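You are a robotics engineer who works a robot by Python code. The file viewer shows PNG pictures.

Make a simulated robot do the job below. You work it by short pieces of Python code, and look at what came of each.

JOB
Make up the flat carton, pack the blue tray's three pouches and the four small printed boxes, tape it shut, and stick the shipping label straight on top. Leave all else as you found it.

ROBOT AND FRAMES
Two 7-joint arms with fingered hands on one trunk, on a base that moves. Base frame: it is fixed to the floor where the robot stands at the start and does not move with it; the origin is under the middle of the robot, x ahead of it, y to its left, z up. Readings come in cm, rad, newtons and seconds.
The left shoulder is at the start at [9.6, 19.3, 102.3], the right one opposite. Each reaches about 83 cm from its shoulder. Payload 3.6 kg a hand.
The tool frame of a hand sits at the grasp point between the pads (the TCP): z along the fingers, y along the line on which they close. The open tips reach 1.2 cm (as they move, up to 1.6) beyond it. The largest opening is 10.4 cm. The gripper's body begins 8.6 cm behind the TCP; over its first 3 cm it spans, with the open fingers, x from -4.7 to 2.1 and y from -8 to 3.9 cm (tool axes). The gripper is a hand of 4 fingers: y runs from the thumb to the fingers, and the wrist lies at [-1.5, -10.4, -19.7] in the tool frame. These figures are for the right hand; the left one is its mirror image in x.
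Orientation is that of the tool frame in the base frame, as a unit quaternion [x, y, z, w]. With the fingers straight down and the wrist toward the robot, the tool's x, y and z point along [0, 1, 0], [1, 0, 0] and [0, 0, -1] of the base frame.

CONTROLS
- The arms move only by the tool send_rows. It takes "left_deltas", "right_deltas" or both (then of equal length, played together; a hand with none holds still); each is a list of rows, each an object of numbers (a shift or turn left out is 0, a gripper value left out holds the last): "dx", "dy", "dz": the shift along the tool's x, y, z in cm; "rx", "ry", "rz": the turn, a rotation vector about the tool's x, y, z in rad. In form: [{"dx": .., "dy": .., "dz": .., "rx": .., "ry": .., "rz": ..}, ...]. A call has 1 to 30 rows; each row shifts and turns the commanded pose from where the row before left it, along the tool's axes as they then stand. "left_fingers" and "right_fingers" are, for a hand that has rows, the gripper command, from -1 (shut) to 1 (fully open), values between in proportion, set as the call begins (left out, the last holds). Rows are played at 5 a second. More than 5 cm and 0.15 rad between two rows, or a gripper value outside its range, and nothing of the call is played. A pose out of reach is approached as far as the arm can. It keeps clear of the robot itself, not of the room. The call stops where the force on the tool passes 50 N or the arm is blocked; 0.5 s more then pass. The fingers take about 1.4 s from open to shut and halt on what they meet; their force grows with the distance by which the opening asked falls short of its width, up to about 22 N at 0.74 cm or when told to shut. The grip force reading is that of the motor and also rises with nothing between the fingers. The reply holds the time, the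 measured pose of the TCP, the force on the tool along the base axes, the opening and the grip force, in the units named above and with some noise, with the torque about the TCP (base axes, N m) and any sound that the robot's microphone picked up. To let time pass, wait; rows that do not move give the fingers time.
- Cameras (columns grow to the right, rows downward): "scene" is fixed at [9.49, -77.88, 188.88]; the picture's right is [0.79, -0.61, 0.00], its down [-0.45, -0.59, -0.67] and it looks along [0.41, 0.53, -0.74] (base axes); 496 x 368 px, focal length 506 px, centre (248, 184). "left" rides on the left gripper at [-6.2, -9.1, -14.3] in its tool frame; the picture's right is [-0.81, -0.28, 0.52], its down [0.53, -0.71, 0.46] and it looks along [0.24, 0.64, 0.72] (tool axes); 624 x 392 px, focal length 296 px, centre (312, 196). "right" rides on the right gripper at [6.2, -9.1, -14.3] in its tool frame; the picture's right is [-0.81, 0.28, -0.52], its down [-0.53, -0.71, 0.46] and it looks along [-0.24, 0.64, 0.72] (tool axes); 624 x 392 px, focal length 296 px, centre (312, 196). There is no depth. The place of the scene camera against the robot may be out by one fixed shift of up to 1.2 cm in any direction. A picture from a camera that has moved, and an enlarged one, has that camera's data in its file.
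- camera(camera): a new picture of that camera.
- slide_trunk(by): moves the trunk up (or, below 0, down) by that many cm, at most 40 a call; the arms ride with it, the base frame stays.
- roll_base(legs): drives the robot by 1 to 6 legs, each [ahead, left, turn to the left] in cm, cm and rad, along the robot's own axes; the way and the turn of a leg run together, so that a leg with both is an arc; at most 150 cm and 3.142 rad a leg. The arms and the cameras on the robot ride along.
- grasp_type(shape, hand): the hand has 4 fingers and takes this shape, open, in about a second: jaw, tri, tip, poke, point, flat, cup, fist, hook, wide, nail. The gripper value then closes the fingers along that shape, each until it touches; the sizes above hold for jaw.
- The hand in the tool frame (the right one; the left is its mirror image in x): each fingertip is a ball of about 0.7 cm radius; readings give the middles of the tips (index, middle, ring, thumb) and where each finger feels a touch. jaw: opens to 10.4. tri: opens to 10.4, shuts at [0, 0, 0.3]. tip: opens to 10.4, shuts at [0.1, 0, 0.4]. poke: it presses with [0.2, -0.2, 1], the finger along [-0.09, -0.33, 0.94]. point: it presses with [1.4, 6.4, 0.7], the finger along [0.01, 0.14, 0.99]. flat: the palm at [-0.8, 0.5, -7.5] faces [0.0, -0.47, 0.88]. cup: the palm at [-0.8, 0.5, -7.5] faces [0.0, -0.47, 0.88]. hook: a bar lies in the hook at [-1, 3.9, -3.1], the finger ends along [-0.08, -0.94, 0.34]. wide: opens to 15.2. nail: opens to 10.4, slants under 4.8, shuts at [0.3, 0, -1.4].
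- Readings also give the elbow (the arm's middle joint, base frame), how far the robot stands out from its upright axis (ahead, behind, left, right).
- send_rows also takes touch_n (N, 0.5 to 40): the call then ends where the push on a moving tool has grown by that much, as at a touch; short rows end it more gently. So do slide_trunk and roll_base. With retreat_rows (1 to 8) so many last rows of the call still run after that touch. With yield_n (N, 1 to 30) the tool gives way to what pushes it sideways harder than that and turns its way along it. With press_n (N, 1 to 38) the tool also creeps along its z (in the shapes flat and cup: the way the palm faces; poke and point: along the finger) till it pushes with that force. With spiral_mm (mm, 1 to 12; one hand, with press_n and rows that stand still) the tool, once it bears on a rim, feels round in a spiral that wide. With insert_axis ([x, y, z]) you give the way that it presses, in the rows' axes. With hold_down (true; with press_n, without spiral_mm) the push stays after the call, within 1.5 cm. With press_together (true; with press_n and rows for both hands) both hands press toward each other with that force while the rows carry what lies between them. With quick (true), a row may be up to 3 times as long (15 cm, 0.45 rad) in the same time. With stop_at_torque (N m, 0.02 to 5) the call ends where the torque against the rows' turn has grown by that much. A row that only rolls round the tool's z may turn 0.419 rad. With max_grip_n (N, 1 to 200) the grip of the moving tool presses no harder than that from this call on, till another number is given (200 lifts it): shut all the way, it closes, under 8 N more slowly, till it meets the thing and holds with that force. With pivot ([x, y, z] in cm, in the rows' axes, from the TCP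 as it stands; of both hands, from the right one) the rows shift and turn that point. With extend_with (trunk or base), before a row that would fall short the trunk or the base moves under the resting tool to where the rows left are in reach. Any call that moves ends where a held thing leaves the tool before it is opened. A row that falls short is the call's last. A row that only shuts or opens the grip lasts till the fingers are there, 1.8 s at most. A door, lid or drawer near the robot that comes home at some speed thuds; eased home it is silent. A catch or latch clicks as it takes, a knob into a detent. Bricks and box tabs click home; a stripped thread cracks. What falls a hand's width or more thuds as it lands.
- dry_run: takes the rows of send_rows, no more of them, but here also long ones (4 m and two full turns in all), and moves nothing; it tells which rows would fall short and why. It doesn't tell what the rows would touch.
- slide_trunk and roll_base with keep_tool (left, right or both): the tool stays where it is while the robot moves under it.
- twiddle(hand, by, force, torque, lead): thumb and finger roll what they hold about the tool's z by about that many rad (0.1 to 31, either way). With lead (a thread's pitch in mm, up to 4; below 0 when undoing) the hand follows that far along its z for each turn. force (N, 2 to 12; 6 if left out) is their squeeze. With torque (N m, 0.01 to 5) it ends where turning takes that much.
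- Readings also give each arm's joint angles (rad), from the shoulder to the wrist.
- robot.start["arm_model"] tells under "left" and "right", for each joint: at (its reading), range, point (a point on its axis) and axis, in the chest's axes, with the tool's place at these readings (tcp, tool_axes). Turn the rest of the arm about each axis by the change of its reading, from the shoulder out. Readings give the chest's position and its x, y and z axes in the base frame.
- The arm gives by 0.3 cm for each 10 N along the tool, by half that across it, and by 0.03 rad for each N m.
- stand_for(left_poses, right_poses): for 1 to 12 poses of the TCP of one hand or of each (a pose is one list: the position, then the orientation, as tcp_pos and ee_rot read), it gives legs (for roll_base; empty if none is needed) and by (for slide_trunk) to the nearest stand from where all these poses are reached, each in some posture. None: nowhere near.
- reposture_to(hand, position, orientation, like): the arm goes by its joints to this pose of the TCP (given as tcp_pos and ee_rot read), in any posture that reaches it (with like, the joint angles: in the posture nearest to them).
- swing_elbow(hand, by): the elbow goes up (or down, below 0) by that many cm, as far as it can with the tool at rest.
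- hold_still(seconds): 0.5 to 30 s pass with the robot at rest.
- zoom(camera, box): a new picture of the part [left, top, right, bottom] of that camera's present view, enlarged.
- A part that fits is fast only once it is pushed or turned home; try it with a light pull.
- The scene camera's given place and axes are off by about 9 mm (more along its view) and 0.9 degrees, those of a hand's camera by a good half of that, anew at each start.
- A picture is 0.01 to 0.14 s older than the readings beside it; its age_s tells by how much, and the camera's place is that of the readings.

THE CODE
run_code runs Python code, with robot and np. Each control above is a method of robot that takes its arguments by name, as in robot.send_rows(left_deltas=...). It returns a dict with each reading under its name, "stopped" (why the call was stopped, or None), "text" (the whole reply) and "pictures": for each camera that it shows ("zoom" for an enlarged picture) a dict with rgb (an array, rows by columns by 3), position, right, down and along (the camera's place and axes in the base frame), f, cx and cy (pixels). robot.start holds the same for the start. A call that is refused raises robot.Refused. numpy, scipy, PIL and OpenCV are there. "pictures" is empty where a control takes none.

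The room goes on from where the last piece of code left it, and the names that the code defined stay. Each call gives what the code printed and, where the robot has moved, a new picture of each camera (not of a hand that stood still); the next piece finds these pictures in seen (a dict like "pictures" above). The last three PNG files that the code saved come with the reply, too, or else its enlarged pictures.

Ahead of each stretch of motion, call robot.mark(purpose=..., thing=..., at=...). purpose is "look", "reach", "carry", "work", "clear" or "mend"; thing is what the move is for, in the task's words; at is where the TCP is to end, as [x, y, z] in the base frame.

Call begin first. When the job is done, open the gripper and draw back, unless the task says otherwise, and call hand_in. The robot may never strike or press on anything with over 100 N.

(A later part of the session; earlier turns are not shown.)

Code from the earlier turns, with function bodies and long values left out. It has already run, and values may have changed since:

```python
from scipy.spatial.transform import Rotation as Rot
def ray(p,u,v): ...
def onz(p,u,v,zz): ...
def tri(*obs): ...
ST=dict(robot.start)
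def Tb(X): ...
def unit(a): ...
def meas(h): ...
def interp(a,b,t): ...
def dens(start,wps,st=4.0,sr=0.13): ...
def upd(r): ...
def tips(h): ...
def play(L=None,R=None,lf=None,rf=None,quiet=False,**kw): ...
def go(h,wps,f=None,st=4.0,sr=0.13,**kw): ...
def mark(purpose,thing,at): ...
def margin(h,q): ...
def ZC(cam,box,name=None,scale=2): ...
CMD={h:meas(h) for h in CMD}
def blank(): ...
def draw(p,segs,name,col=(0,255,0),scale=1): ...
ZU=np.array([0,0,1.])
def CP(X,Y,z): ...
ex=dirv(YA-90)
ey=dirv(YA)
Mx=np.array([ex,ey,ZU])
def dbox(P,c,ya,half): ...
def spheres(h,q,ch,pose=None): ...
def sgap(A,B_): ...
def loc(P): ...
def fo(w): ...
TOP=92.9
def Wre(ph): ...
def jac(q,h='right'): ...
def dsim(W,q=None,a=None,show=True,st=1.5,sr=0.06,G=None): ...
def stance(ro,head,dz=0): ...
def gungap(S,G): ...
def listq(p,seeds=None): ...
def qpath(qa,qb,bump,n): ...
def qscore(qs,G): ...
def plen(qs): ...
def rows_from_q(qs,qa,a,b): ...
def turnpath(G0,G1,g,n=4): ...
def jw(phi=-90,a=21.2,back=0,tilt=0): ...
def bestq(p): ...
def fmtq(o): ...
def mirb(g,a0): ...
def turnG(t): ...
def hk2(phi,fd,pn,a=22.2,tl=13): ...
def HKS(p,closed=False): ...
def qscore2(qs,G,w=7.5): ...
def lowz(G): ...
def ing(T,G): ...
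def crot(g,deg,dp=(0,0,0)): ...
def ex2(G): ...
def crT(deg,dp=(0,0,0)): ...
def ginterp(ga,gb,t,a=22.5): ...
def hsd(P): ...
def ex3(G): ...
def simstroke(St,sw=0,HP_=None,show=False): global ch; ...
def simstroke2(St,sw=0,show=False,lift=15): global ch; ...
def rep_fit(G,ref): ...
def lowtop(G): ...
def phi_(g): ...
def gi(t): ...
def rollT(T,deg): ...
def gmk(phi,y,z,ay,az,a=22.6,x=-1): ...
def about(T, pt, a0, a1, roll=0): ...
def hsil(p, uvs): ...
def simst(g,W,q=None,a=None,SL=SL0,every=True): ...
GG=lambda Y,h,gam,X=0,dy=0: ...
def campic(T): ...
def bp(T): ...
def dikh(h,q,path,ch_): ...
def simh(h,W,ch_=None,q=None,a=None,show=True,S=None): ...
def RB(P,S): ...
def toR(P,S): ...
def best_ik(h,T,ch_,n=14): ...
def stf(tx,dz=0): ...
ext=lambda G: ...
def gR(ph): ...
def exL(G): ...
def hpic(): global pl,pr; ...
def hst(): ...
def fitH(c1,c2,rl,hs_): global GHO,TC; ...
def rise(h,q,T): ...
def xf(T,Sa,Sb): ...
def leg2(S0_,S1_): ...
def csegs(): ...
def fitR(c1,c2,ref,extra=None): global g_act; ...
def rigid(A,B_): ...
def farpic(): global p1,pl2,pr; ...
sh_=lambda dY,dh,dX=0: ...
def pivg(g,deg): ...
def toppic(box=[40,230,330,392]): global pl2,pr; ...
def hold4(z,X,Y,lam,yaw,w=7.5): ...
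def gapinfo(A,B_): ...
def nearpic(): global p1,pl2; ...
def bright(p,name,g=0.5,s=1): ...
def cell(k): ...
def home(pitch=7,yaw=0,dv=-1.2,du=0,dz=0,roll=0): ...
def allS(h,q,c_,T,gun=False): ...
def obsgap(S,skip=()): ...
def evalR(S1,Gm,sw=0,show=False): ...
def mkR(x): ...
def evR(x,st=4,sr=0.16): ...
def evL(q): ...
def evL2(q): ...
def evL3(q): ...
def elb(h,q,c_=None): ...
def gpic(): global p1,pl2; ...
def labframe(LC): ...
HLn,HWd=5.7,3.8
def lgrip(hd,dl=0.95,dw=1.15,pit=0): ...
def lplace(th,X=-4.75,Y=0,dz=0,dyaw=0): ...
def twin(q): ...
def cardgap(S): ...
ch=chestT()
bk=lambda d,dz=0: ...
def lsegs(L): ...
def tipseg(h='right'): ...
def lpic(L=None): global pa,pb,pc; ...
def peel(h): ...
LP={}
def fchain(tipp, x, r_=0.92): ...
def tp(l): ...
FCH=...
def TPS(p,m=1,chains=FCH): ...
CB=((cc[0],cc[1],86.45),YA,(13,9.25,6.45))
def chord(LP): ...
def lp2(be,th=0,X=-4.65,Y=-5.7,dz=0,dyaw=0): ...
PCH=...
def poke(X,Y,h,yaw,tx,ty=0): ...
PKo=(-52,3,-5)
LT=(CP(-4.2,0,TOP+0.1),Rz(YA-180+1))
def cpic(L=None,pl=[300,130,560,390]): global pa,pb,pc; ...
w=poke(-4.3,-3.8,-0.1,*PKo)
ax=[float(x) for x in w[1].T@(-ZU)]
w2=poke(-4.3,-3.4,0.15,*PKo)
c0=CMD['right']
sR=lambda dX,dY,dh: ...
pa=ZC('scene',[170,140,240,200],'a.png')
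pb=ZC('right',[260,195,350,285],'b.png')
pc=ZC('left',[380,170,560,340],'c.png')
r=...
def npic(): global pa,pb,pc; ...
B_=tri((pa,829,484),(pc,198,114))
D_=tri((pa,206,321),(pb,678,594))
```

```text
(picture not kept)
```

```python
mark('mend','shipping label: turn it straight',CMD['right'][0]+1.6*ex)
r=upd(robot.send_rows(left_deltas=[{}]*5,press_n=1.5,hold_down=True,insert_axis=ax));print(Tb(r['left_mean force']),Tb(ST['left_force']),[l for l in r['text'].split('\n') if 'press' in l or 'heard' in l])
c1_=CMD['right'];PC=CP(-9.7,5.1,TOP+2.0)
def swp(t,dY=0,dh=0):
    Q=Rot.from_rotvec(np.radians(18*t)*ey).as_matrix()
    return (PC+Q@(c1_[0]-PC)+1.65*t*ex+(0.35*t+dY)*ey+(0.3*t+dh)*ZU,Q@c1_[1])
IDX=[FCH[0],FCH[1],[(0.8,3.56,-6.9),(0.5,3.4,-3.3),(0.2,2.65,-1.5),(0,1.59,0.32)],[(0.6,-3.8,-9),(0.6,-3.0,-4.5),(0.2,-2.6,-1.4),(0,-1.5,0.3)]]
for t in(0,.5,1):
    S_=TPS(swp(t),1,IDX);print(t,round(float((dbox(S_[:,:3],*CB)-S_[:,3]).min()),2),loc(swp(t)[0]+swp(t)[1]@np.array([0,1.59,0.32]))-[0,0,TOP],Mx@swp(t)[1][:,2])
```

```text
[-0.38 -0.04  2.82] [0.69 0.12 3.3 ] ['left_still pressing with: 1.5']
0 0.07 [-7.41  6.06  2.48] [0.98 0.2  0.07]
0.5 0.02 [-6.54  6.23  2.26] [ 0.98  0.2  -0.08]
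1 0.12 [-5.73  6.41  2.05] [ 0.95  0.2  -0.24]
at 1153 s; pictures: scene
```

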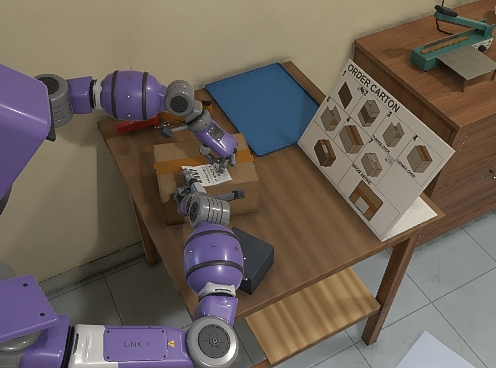

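```python
r=play(R=[swp(t,-0.2*t,0.2*t) for t in(0.1,0.2,0.3,0.4,0.5,0.55)]);print(Tb(ST['left_force']))
npic()
```

```text
t 1155.2 stopped: None
  right p [49.    9.77 96.8 ] err [-0.01 -0.15 -0.05] 0.3deg F [ 1.05 -0.23 -0.4 ] M [-0.01  0.06  0.  ] gap 1.67 grip 0.0 
      q [ 1.7   0.48 -1.3   1.59 -1.55  0.9  -0.24] elbow [ 35.06 -34.87 107.22]
  > left_still pressing with: 1.5
  > left_touch: [[-0.47, 0.32, 1.11], -, -, -]
  > right joints allow a turn about the tool's z of: [6.283, -1.047]
  > stops so far: 1
[ 0.51 -0.02  1.9 ]
at 1155 s; pictures: scene, right, a.png, b.png, c.png
```

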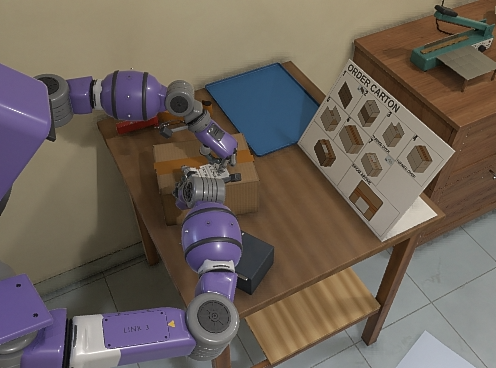

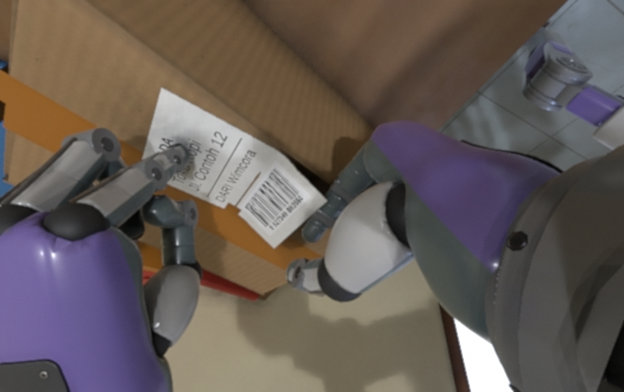

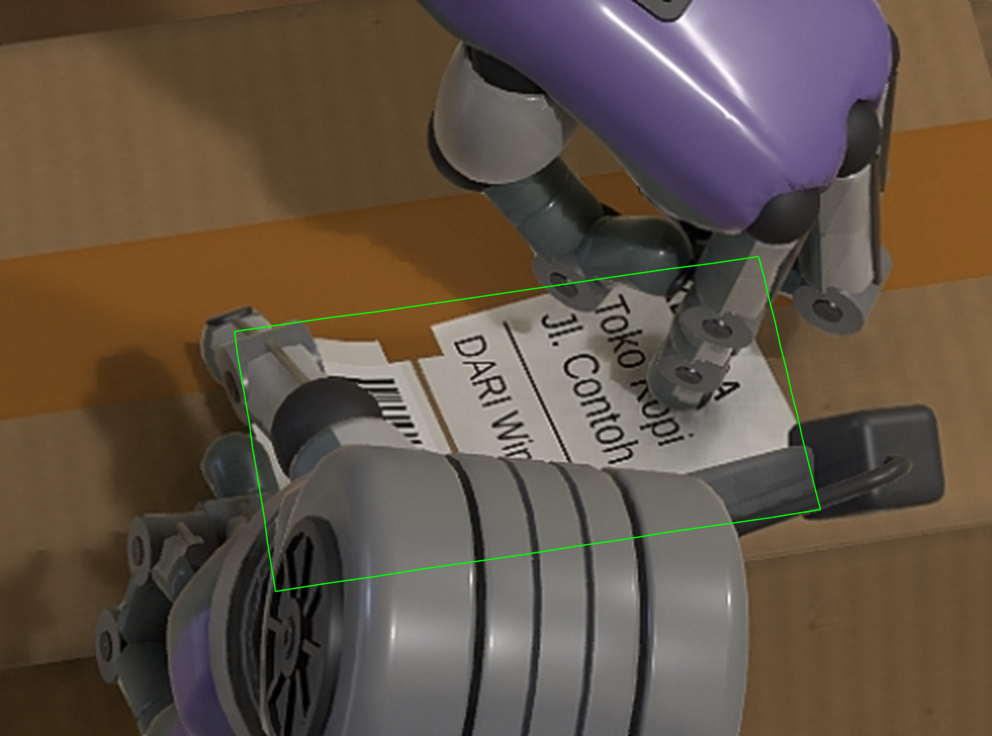

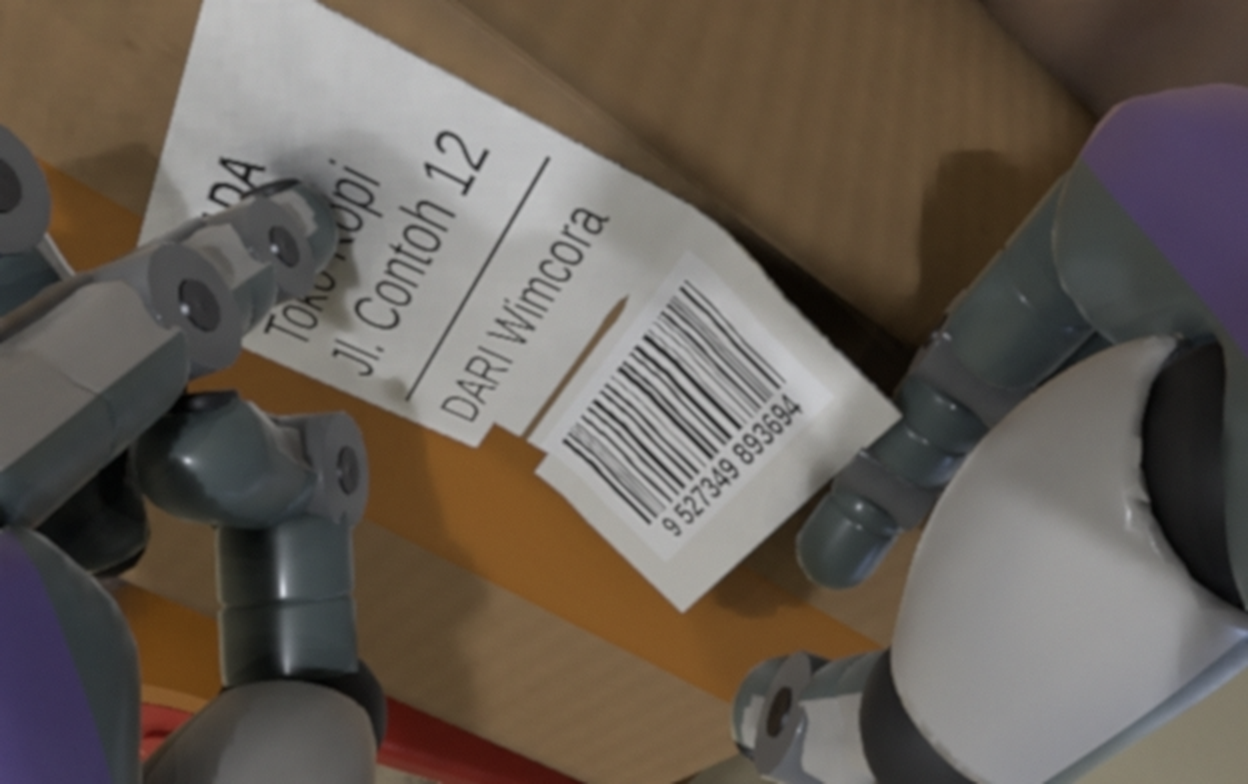

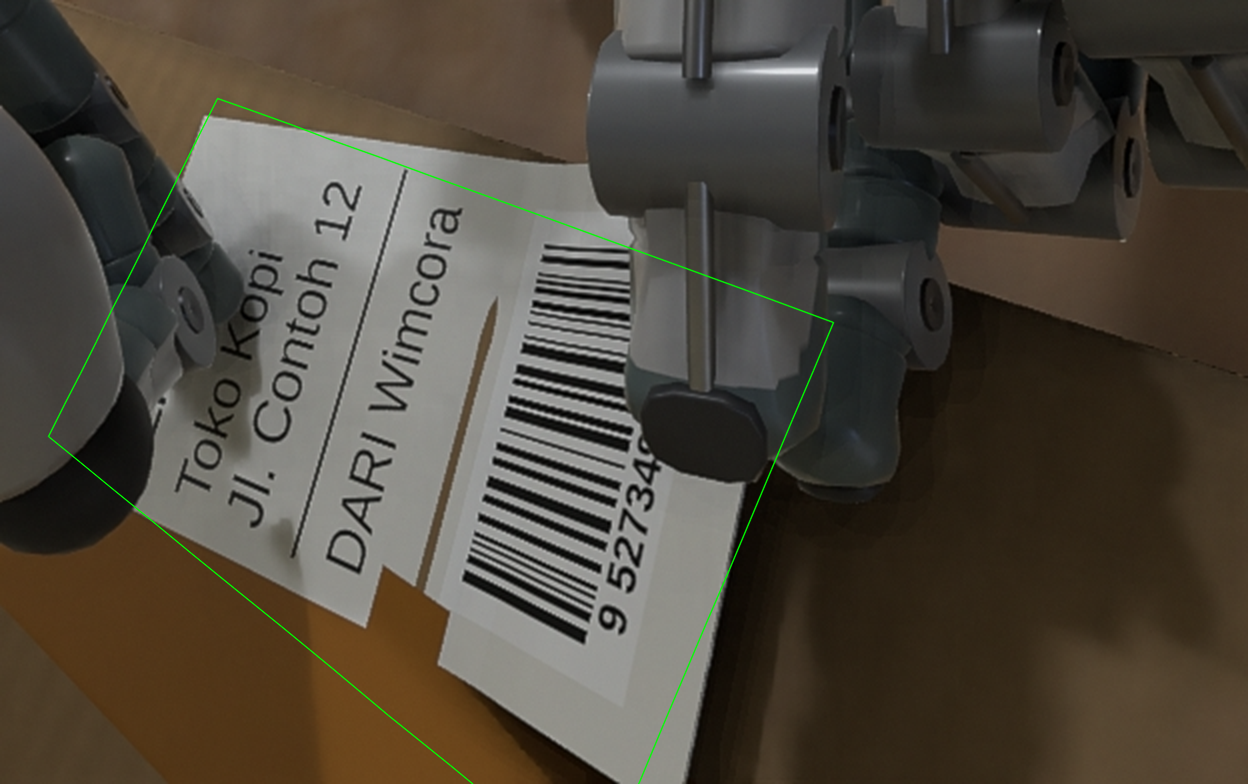

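```python
pts={'B':tri((pc,204,116),(ZC('right',[130,70,340,260],'b.png'),0,0))} if False else None
lr=tri((pb,550,157),(pc,406,170));ll=tri((pb,406,400),(pc,292,556),(pa,505,322));e1=tri((pb,477,448),(pc,366,627),(pa,431,325))
for n,x in(('lineR',lr),('lineL',ll),('edgeL',e1)):print(n,(loc(x[0])-[0,0,TOP]).round(2),x[1])
d_=loc(ll[0])-loc(lr[0]);psi=np.degrees(np.arctan2(d_[1],d_[0]));print('yaw',psi)
for n,uv,uv2 in(('bc far R',(684,279),(546,245)),('bc far L',(564,438),(462,579)),('bc near L',(648,524),(585,643)),('patch nearL',(668,562),(622,705))):
    x=tri((pb,*uv),(pc,*uv2));print(n,(loc(x[0])-[0,0,TOP]).round(2),x[1])
wv=unit(ll[0]-lr[0]);mid=(ll[0]+lr[0])/2
def onpl(p,u,v,P0,n_):
    o,d=ray(p,u,v);return o+d*((P0-o)@n_)/(d@n_)
print('D',loc(onpl(pb,683,613,mid+3.8*wv,wv))-[0,0,TOP],'C',loc(onpl(pb,902,417,mid-3.8*wv,wv))-[0,0,TOP],'B',loc(onz(pc,204,116,TOP+0.2))-[0,0,TOP])
Rm=meas('right');print([(loc(t)-[0,0,TOP]).round(2) for t in tips('right')],(Mx@Rm[1]).round(2),loc(tips('left')[0])-[0,0,TOP],[(loc(t)-[0,0,TOP]).round(2) for t in tips('left')])
```

```text
lineR [-7.88 -1.19  0.  ] [0.11, 0.11]
lineL [-1.27  0.05  0.01] [0.08, 0.15, 0.07]
edgeL [-1.11  1.64  0.04] [0.07, 0.16, 0.09]
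yaw 10.624888723301074
bc far R [-7.54  1.64  0.04] [0.14, 0.14]
bc far L [-2.54  2.64 -0.09] [0.09, 0.09]
bc near L [-2.91  4.64  0.91] [0.13, 0.13]
patch nearL [-2.63  5.37  1.25] [0.1, 0.1]
D [-1.99  6.23  1.7 ] C [-9.42  4.62  2.03] B [-7.43 -5.77  0.2 ]
[array([-6.57,  6.14,  2.36]), array([-11.4 ,   5.69,   4.95]), array([-12.48,   7.03,   5.55]), array([-6.18,  5.68,  5.38])] [[ 0.18 -0.13  0.97]
 [-0.97  0.14  0.2 ]
 [-0.16 -0.98 -0.1 ]] [-4.33 -3.41  0.96] [array([-4.33, -3.41,  0.96]), array([-3.7 , -3.73,  6.08]), array([-2.31, -4.28,  6.98]), array([-4.89, -2.88,  5.29])]
at 1155 s; pictures: none, as the robot has not moved
```

```python
c1_=CMD['right'];Rm=meas('right');dl=c1_[0]-Rm[0];IT=np.array([-0.04,1.59,0.32])
Mi=np.linalg.inv(Mx);wl=Mi@np.array([np.cos(np.radians(10.6)),np.sin(np.radians(10.6)),0]);fl=np.cross(wl,ZU)
def segR(th,p):
    l=fl*np.cos(np.radians(th))-ZU*np.sin(np.radians(th));n_=np.cross(l,wl);z=wl*np.cos(np.radians(p))+l*np.sin(np.radians(p));return np.column_stack([np.cross(-n_,z),-n_,z])
print(Mx@fl,(Mx@segR(52,26)).round(2))
def atip(X,Y,h,R_): return (CP(X,Y,TOP+h)-R_@IT+dl,R_)
R1=Rot.from_rotvec(np.radians(17)*ey).as_matrix()@c1_[1];Rf=segR(50,26);sl=lambda t:interp((np.zeros(3),R1),(np.zeros(3),Rf),t)[1]
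WP=[atip(-6.85,5.85,1.5,R1),atip(-6.9,5.3,1.4,sl(0.1)),atip(-6.9,4.7,1.45,sl(0.5)),atip(-6.85,4.15,1.6,Rf)]
qR=np.array(ST['right_joint angles']);qL=np.array(ST['left_joint angles']);SLn=np.r_[spheres('left',qL,ch),TPS(meas('left'),-1,PCH)]
ps_=dens(c1_,WP,0.5,0.06);o=dikh('right',qR,ps_,ch)
for q,p in list(zip(o,ps_))[::2]+[(o[-1],ps_[-1])]:
    S_=TPS((p[0]-dl,p[1]),1,IDX);print(q.round(1),round(margin('right',q),2),'carton %.2f'%(dbox(S_[:,:3],*CB)-S_[:,3]).min(),obsgap(np.r_[S_,spheres('right',q,ch)],('carton','label')),sgap(S_,SLn))
S_=TPS(Rm,1,IDX);print('now %.2f'%(dbox(S_[:,:3],*CB)-S_[:,3]).min(),len(ps_))
```

```text
[ 0.18 -0.98  0.  ] [[-0.33 -0.14  0.93]
 [-0.62  0.77 -0.1 ]
 [-0.71 -0.62 -0.35]]
[ 1.7  0.5 -1.3  1.6 -1.5  1.  -0.2] 0.86 carton 0.13 (10.0, 'printer') 4.2
[ 1.8  0.4 -1.3  1.5 -1.5  1.1 -0.2] 0.81 carton 0.20 (10.5, 'printer') 3.9
[ 1.9  0.3 -1.4  1.4 -1.5  1.2 -0.1] 0.74 carton 0.19 (10.8, 'printer') 3.6
[ 1.8  0.3 -1.4  1.4 -1.5  1.2 -0.1] 0.75 carton 0.06 (10.5, 'printer') 3.1
[ 1.8  0.4 -1.3  1.4 -1.4  1.2 -0.1] 0.76 carton 0.04 (10.5, 'printer') 2.8
[ 1.8  0.4 -1.3  1.4 -1.4  1.1  0. ] 0.77 carton 0.05 (10.5, 'printer') 2.6
[ 1.8  0.4 -1.3  1.4 -1.4  1.1  0.1] 0.77 carton 0.08 (10.5, 'printer') 2.4
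[ 1.8  0.4 -1.3  1.4 -1.4  1.1  0.1] 0.78 carton 0.13 (10.7, 'printer') 2.4
[ 1.8  0.4 -1.3  1.4 -1.4  1.1  0.2] 0.8 carton 0.21 (10.8, 'printer') 2.3
[ 1.7  0.4 -1.3  1.4 -1.3  1.   0.3] 0.81 carton 0.31 (11.0, 'printer') 2.3
[ 1.7  0.4 -1.3  1.4 -1.3  1.   0.3] 0.81 carton 0.36 (11.2, 'printer') 2.3
now 0.12 20
at 1155 s; pictures: none, as the robot has not moved
```

```python
mark('mend','shipping label: pinch its raised end again',WP[-1][0])
WP=[atip(-6.85,5.85,1.55,R1),atip(-6.9,5.3,1.5,sl(0.1)),atip(-6.9,4.7,1.55,sl(0.5)),atip(-6.85,4.15,1.65,Rf)]
r=go('right',WP[:2],st=0.7,sr=0.08);print([(loc(t)-[0,0,TOP]).round(2) for t in tips('right')])
npic()
```

```text
t 1156.7 stopped: None
  right p [49.97  9.54 95.88] err [ 0.01 -0.24 -0.09] 0.3deg F [-0.76  0.28  0.  ] M [-0.02  0.01  0.  ] gap 1.67 grip 0.0 
      q [ 1.84  0.36 -1.35  1.4  -1.47  1.18 -0.12] elbow [ 36.9  -30.77 110.78]
  > left_still pressing with: 1.5
  > left_touch: [[-0.5, 0.31, 1.09], -, -, -]
  > right joints allow a turn about the tool's z of: [6.283, -1.396]
  > stops so far: 1
[array([-6.92,  5.25,  1.48]), array([-10.83,   4.76,   5.33]), array([-11.62,   6.09,   6.29]), array([-5.71,  4.56,  4.23])]
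at 1157 s; pictures: scene, right, a.png, b.png, c.png
```

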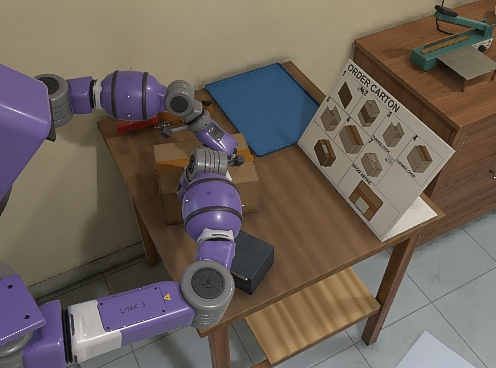

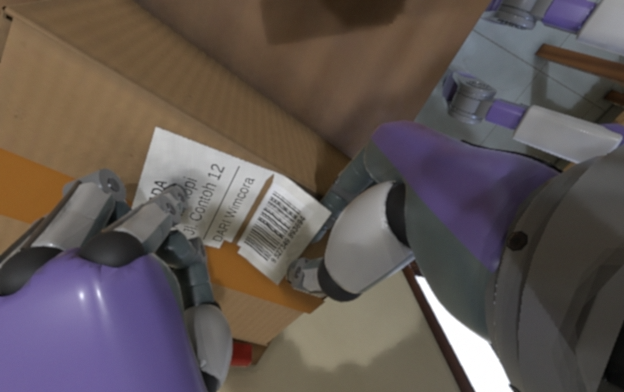

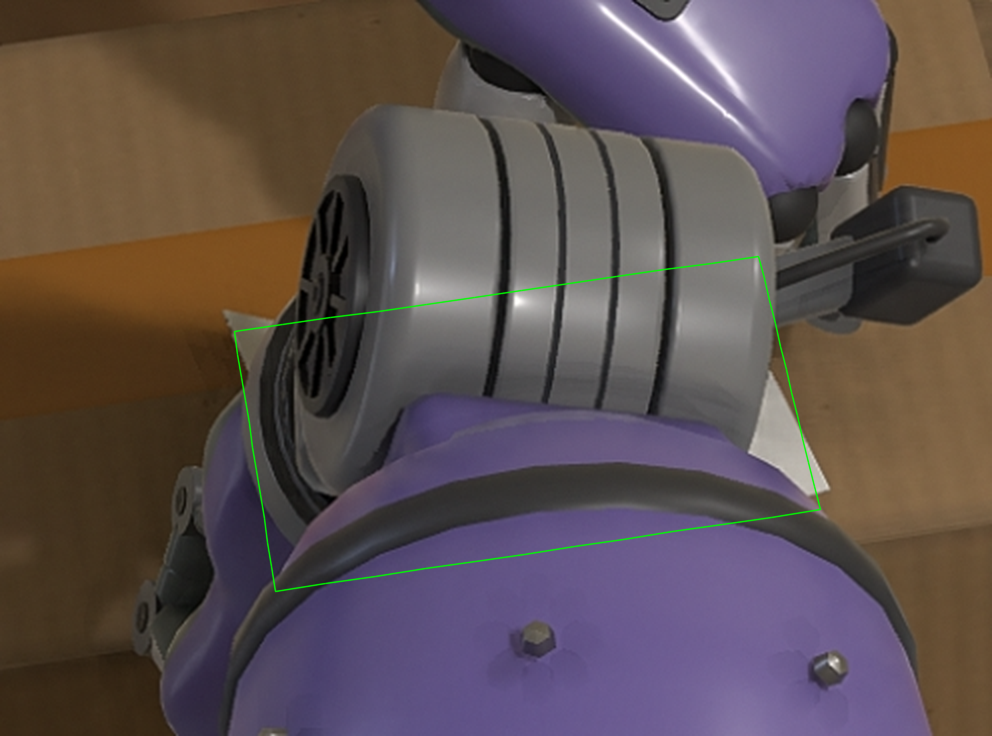

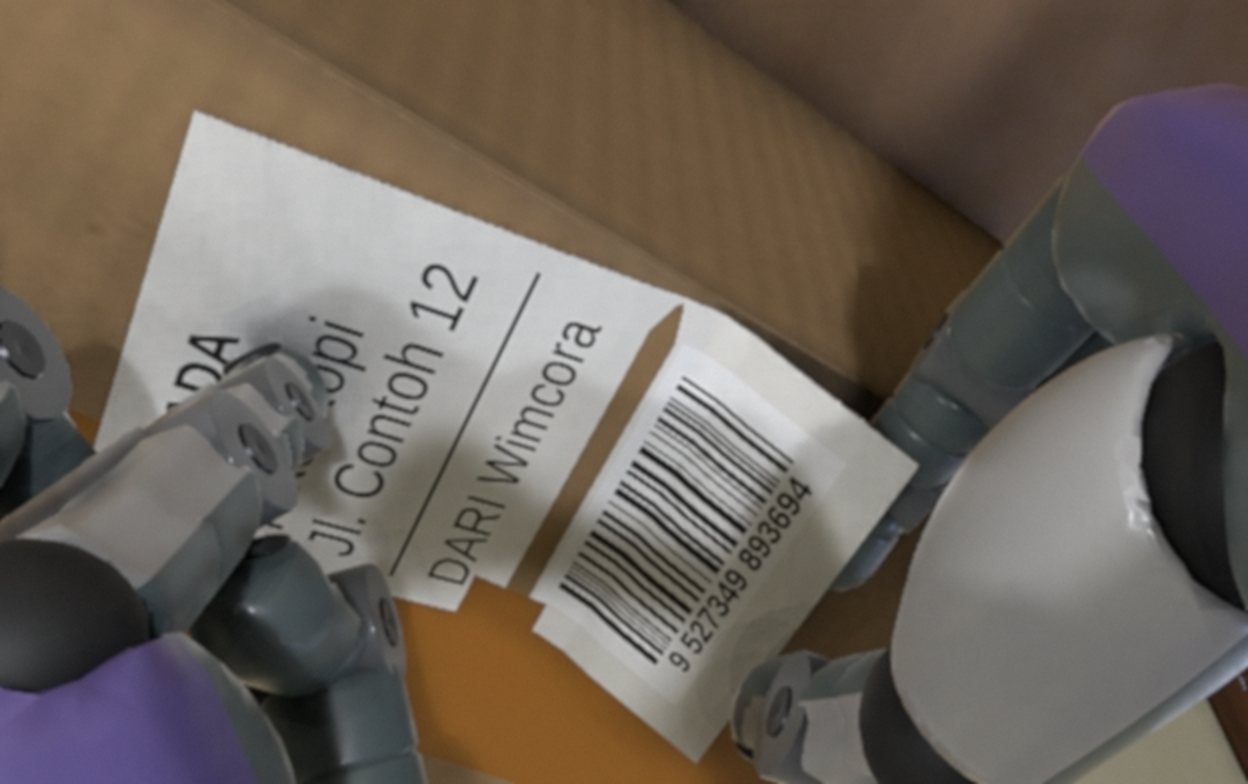

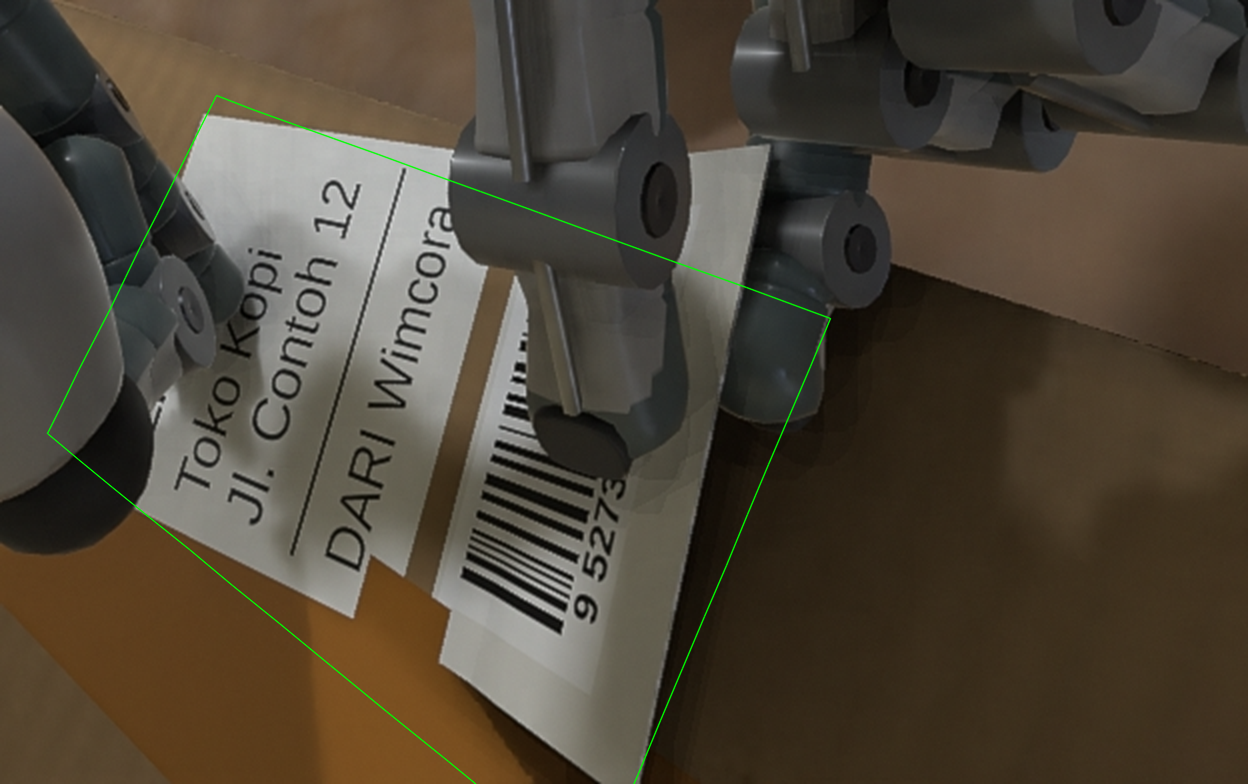

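```python
r=go('right',WP[2:],st=0.7,sr=0.09);print([(loc(t)-[0,0,TOP]).round(2) for t in tips('right')])
def npic():
    global pa,pb,pc
    pa=ZC('scene',[160,130,250,210],'a.png');draw(pa,lsegs(LT),'a.png');pb=ZC('right',[130,110,350,330],'b.png');pc=ZC('left',[300,160,580,392],'c.png');draw(pc,lsegs(LT),'c.png')
npic()
```

```text
t 1159.0 stopped: None
  right p [51.6   8.52 95.6 ] err [-0.06 -0.3  -0.1 ] 0.4deg F [ 0.26 -0.36  0.1 ] M [ 0.01  0.   -0.02] gap 1.67 grip 0.0 
      q [ 1.72  0.41 -1.25  1.4  -1.32  1.03  0.34] elbow [ 35.69 -32.9  107.73]
  > left_still pressing with: 1.5
  > left_touch: [[-0.49, 0.51, 1.08], -, -, -]
  > right joints allow a turn about the tool's z of: [3.84, -1.92]
  > stops so far: 1
[array([-6.97,  4.11,  1.62]), array([-11.15,   3.7 ,   5.18]), array([-11.38,   4.62,   6.74]), array([-6.56,  1.76,  3.56])]
at 1159 s; pictures: scene, right, a.png, b.png, c.png
```

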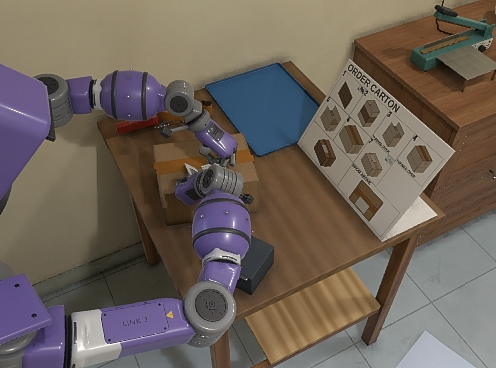

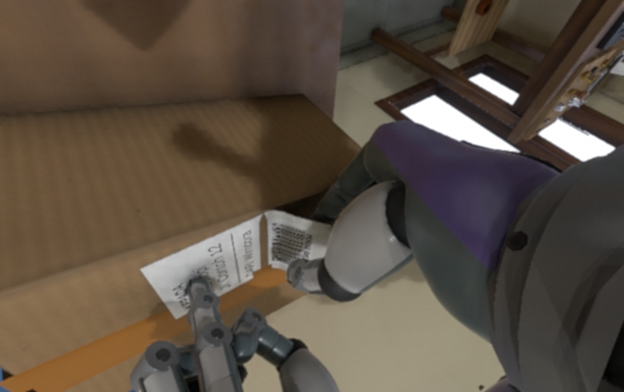

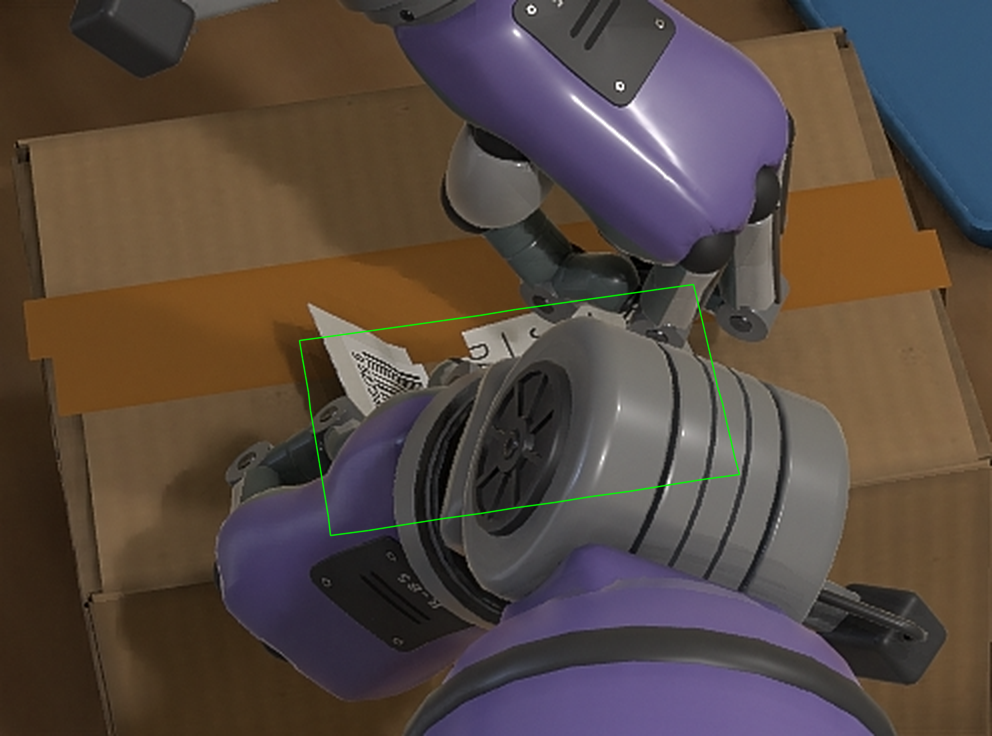

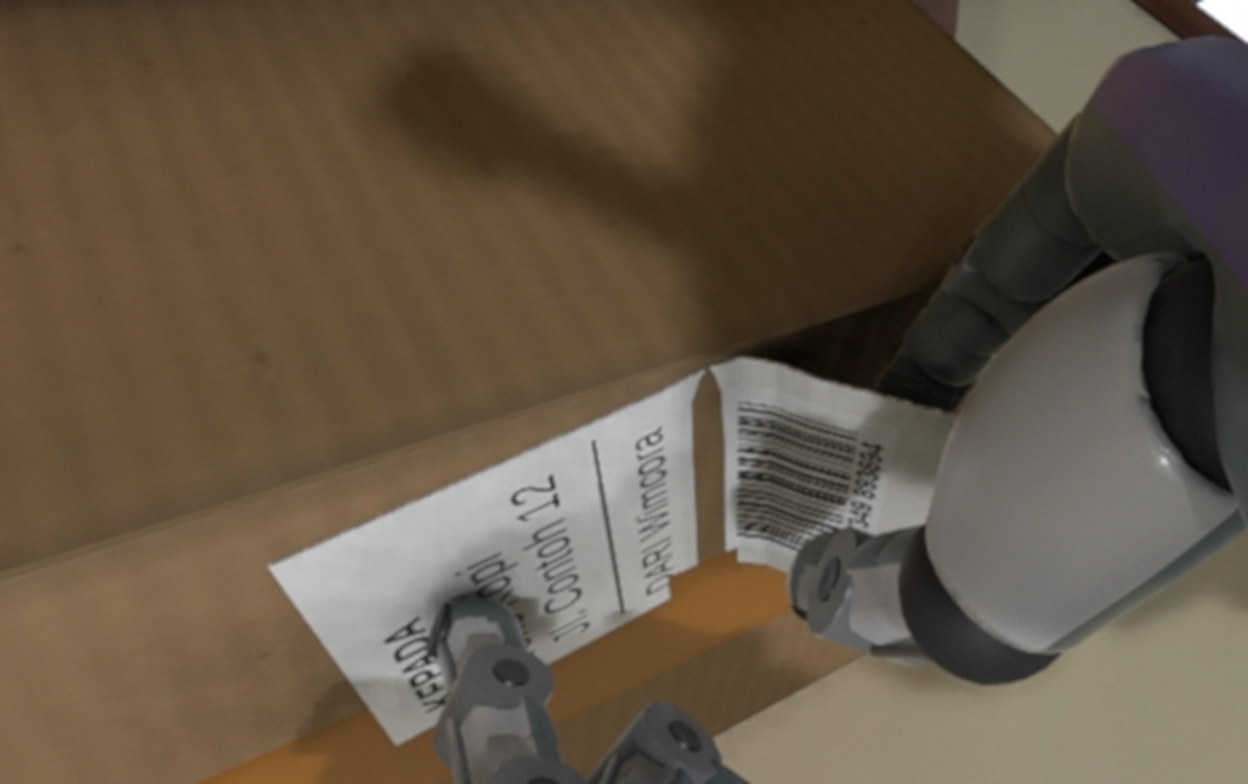

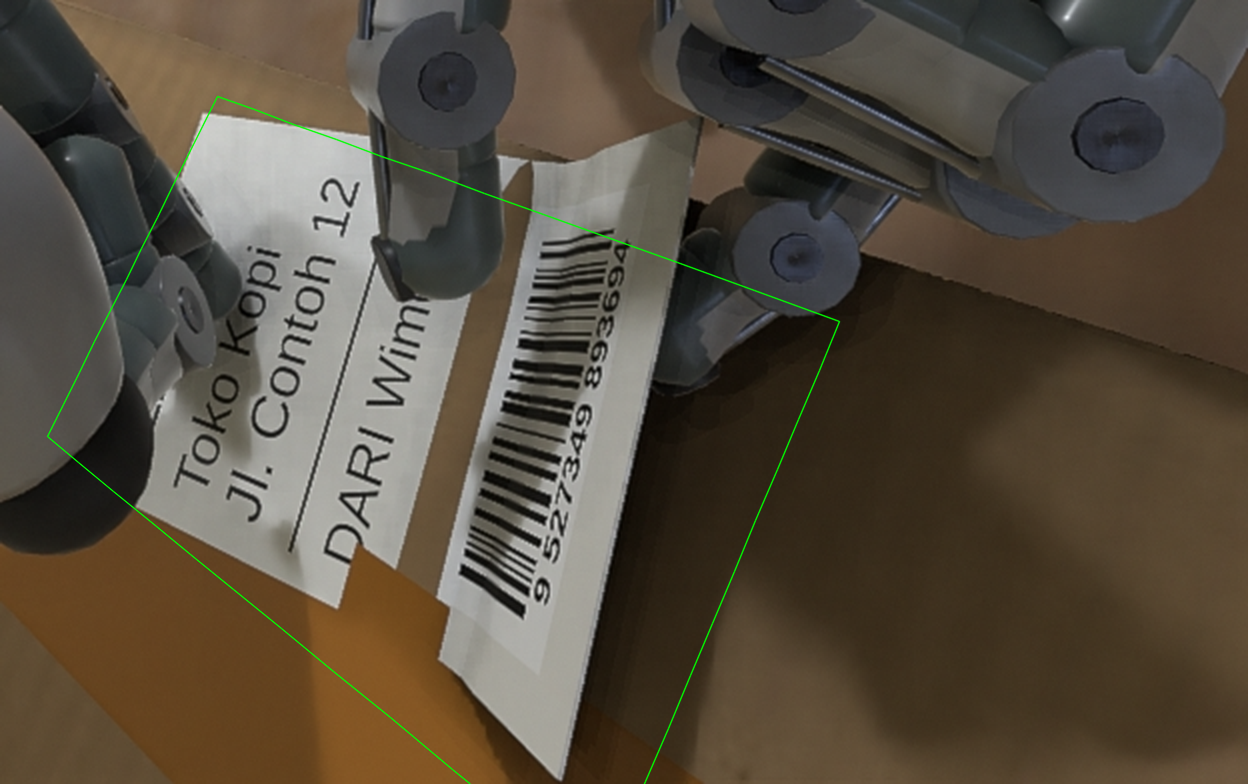

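```python
import inspect
print(HLn,HWd,LT,LP)
npic()
```

```text
5.7 3.8 (array([55.32, 10.37, 93.  ]), array([[ 0.96,  0.29,  0.  ],
       [-0.29,  0.96, -0.  ],
       [-0.  ,  0.  ,  1.  ]])) {'A': array([62.11, 11.1 , 95.  ]), 'B': array([59.45,  4.09, 96.11]), 'D': array([52.37, 15.3 , 98.53]), 'hR': array([48.18,  0.43, 95.74]), 'hL': array([53.56,  5.3 , 96.56])}
at 1159 s; pictures: a.png, b.png, c.png
```

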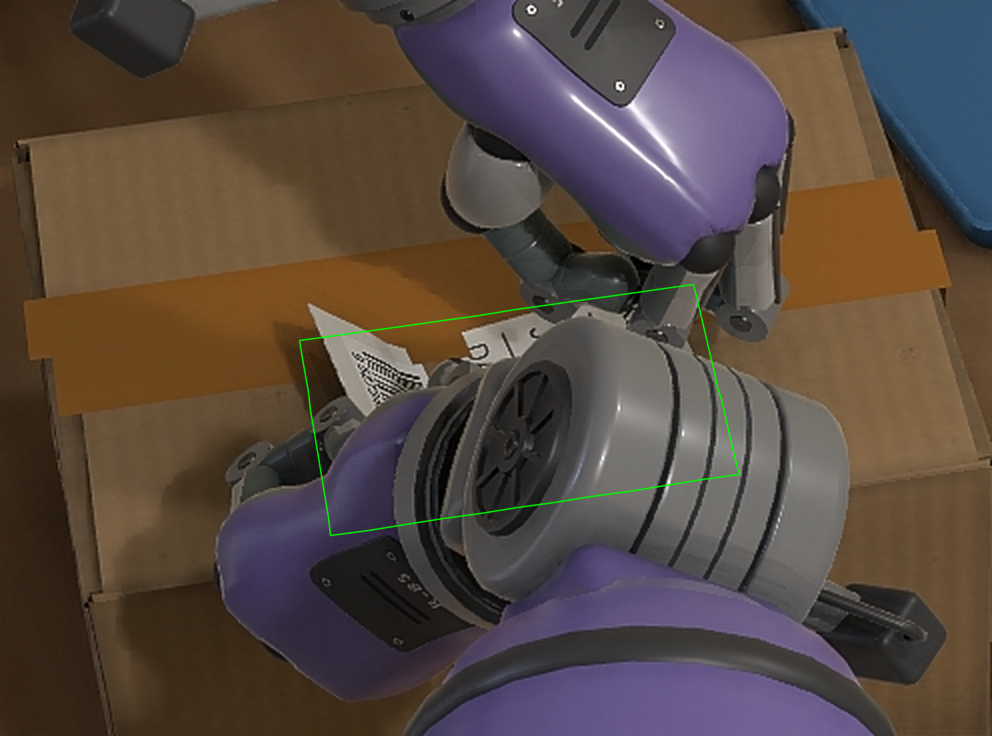

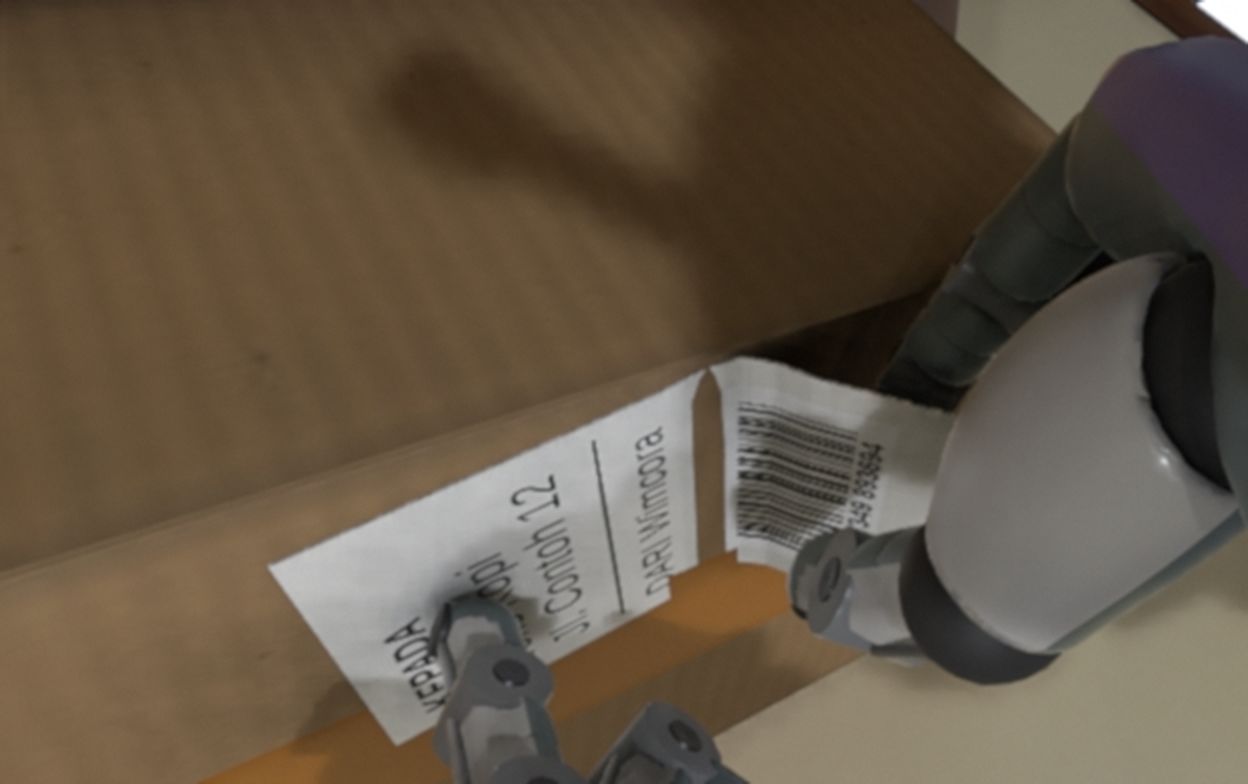

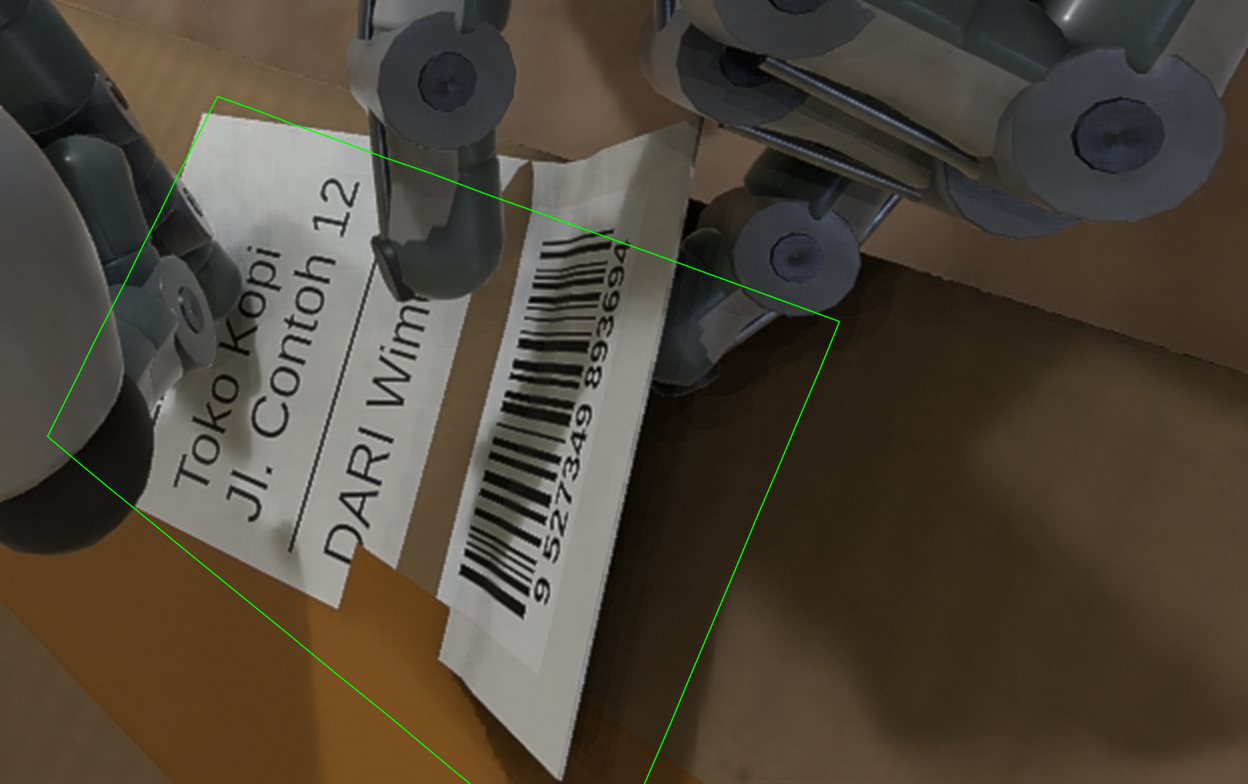

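```python
p,R_=CMD['right']
print(loc(p),loc(meas('right')[0]),[loc(t) for t in tips('right')])
tg=(p+R_[:,1]*0.5,R_)
mark('mend','shipping label',tg[0])
ps=[interp(CMD['right'],tg,t) for t in (0.3,0.6,0.85,1,1,1,1)]
r=play(R=ps,rf=-1,max_grip_n=5)
print([loc(t) for t in tips('right')],r.get('right_touch'))
npic()
```

```text
[-6.79  3.   95.7 ] [-7.1   2.97 95.6 ] [array([-6.97,  4.11, 94.52]), array([-11.15,   3.7 ,  98.08]), array([-11.38,   4.62,  99.64]), array([-6.56,  1.76, 96.46])]
t 1160.9 stopped: None
  right p [51.27  8.63 95.19] err [-0.02 -0.25 -0.19] 0.4deg F [-0.99  0.44  0.2 ] M [-0.01  0.04  0.  ] gap 0.0 grip 4.7 
      q [ 1.72  0.42 -1.26  1.41 -1.33  1.02  0.35] elbow [ 35.34 -33.1  107.37]
  > left_mean force: [0.16, -0.26, 1.04]
  > left_still pressing with: 1.5
  > left_touch: [[-0.56, 0.64, 1.15], -, -, -]
  > right_mean force: [-0.5, 0.04, 0.03]
  > right_touch: [[0.16, -0.2, 0.54], -, -, [-0.08, -0.3, 0.3]]
  > right joints allow a turn about the tool's z of: [3.84, -1.92]
  > stops so far: 1
[array([-6.8 ,  3.33, 94.69]), array([-11.82,   4.11,  97.89]), array([-12.01,   5.09,  99.49]), array([-6.73,  2.65, 95.65])] [[0.16, -0.2, 0.54], None, None, [-0.08, -0.3, 0.3]]
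at 1161 s; pictures: scene, right, a.png, b.png, c.png
```

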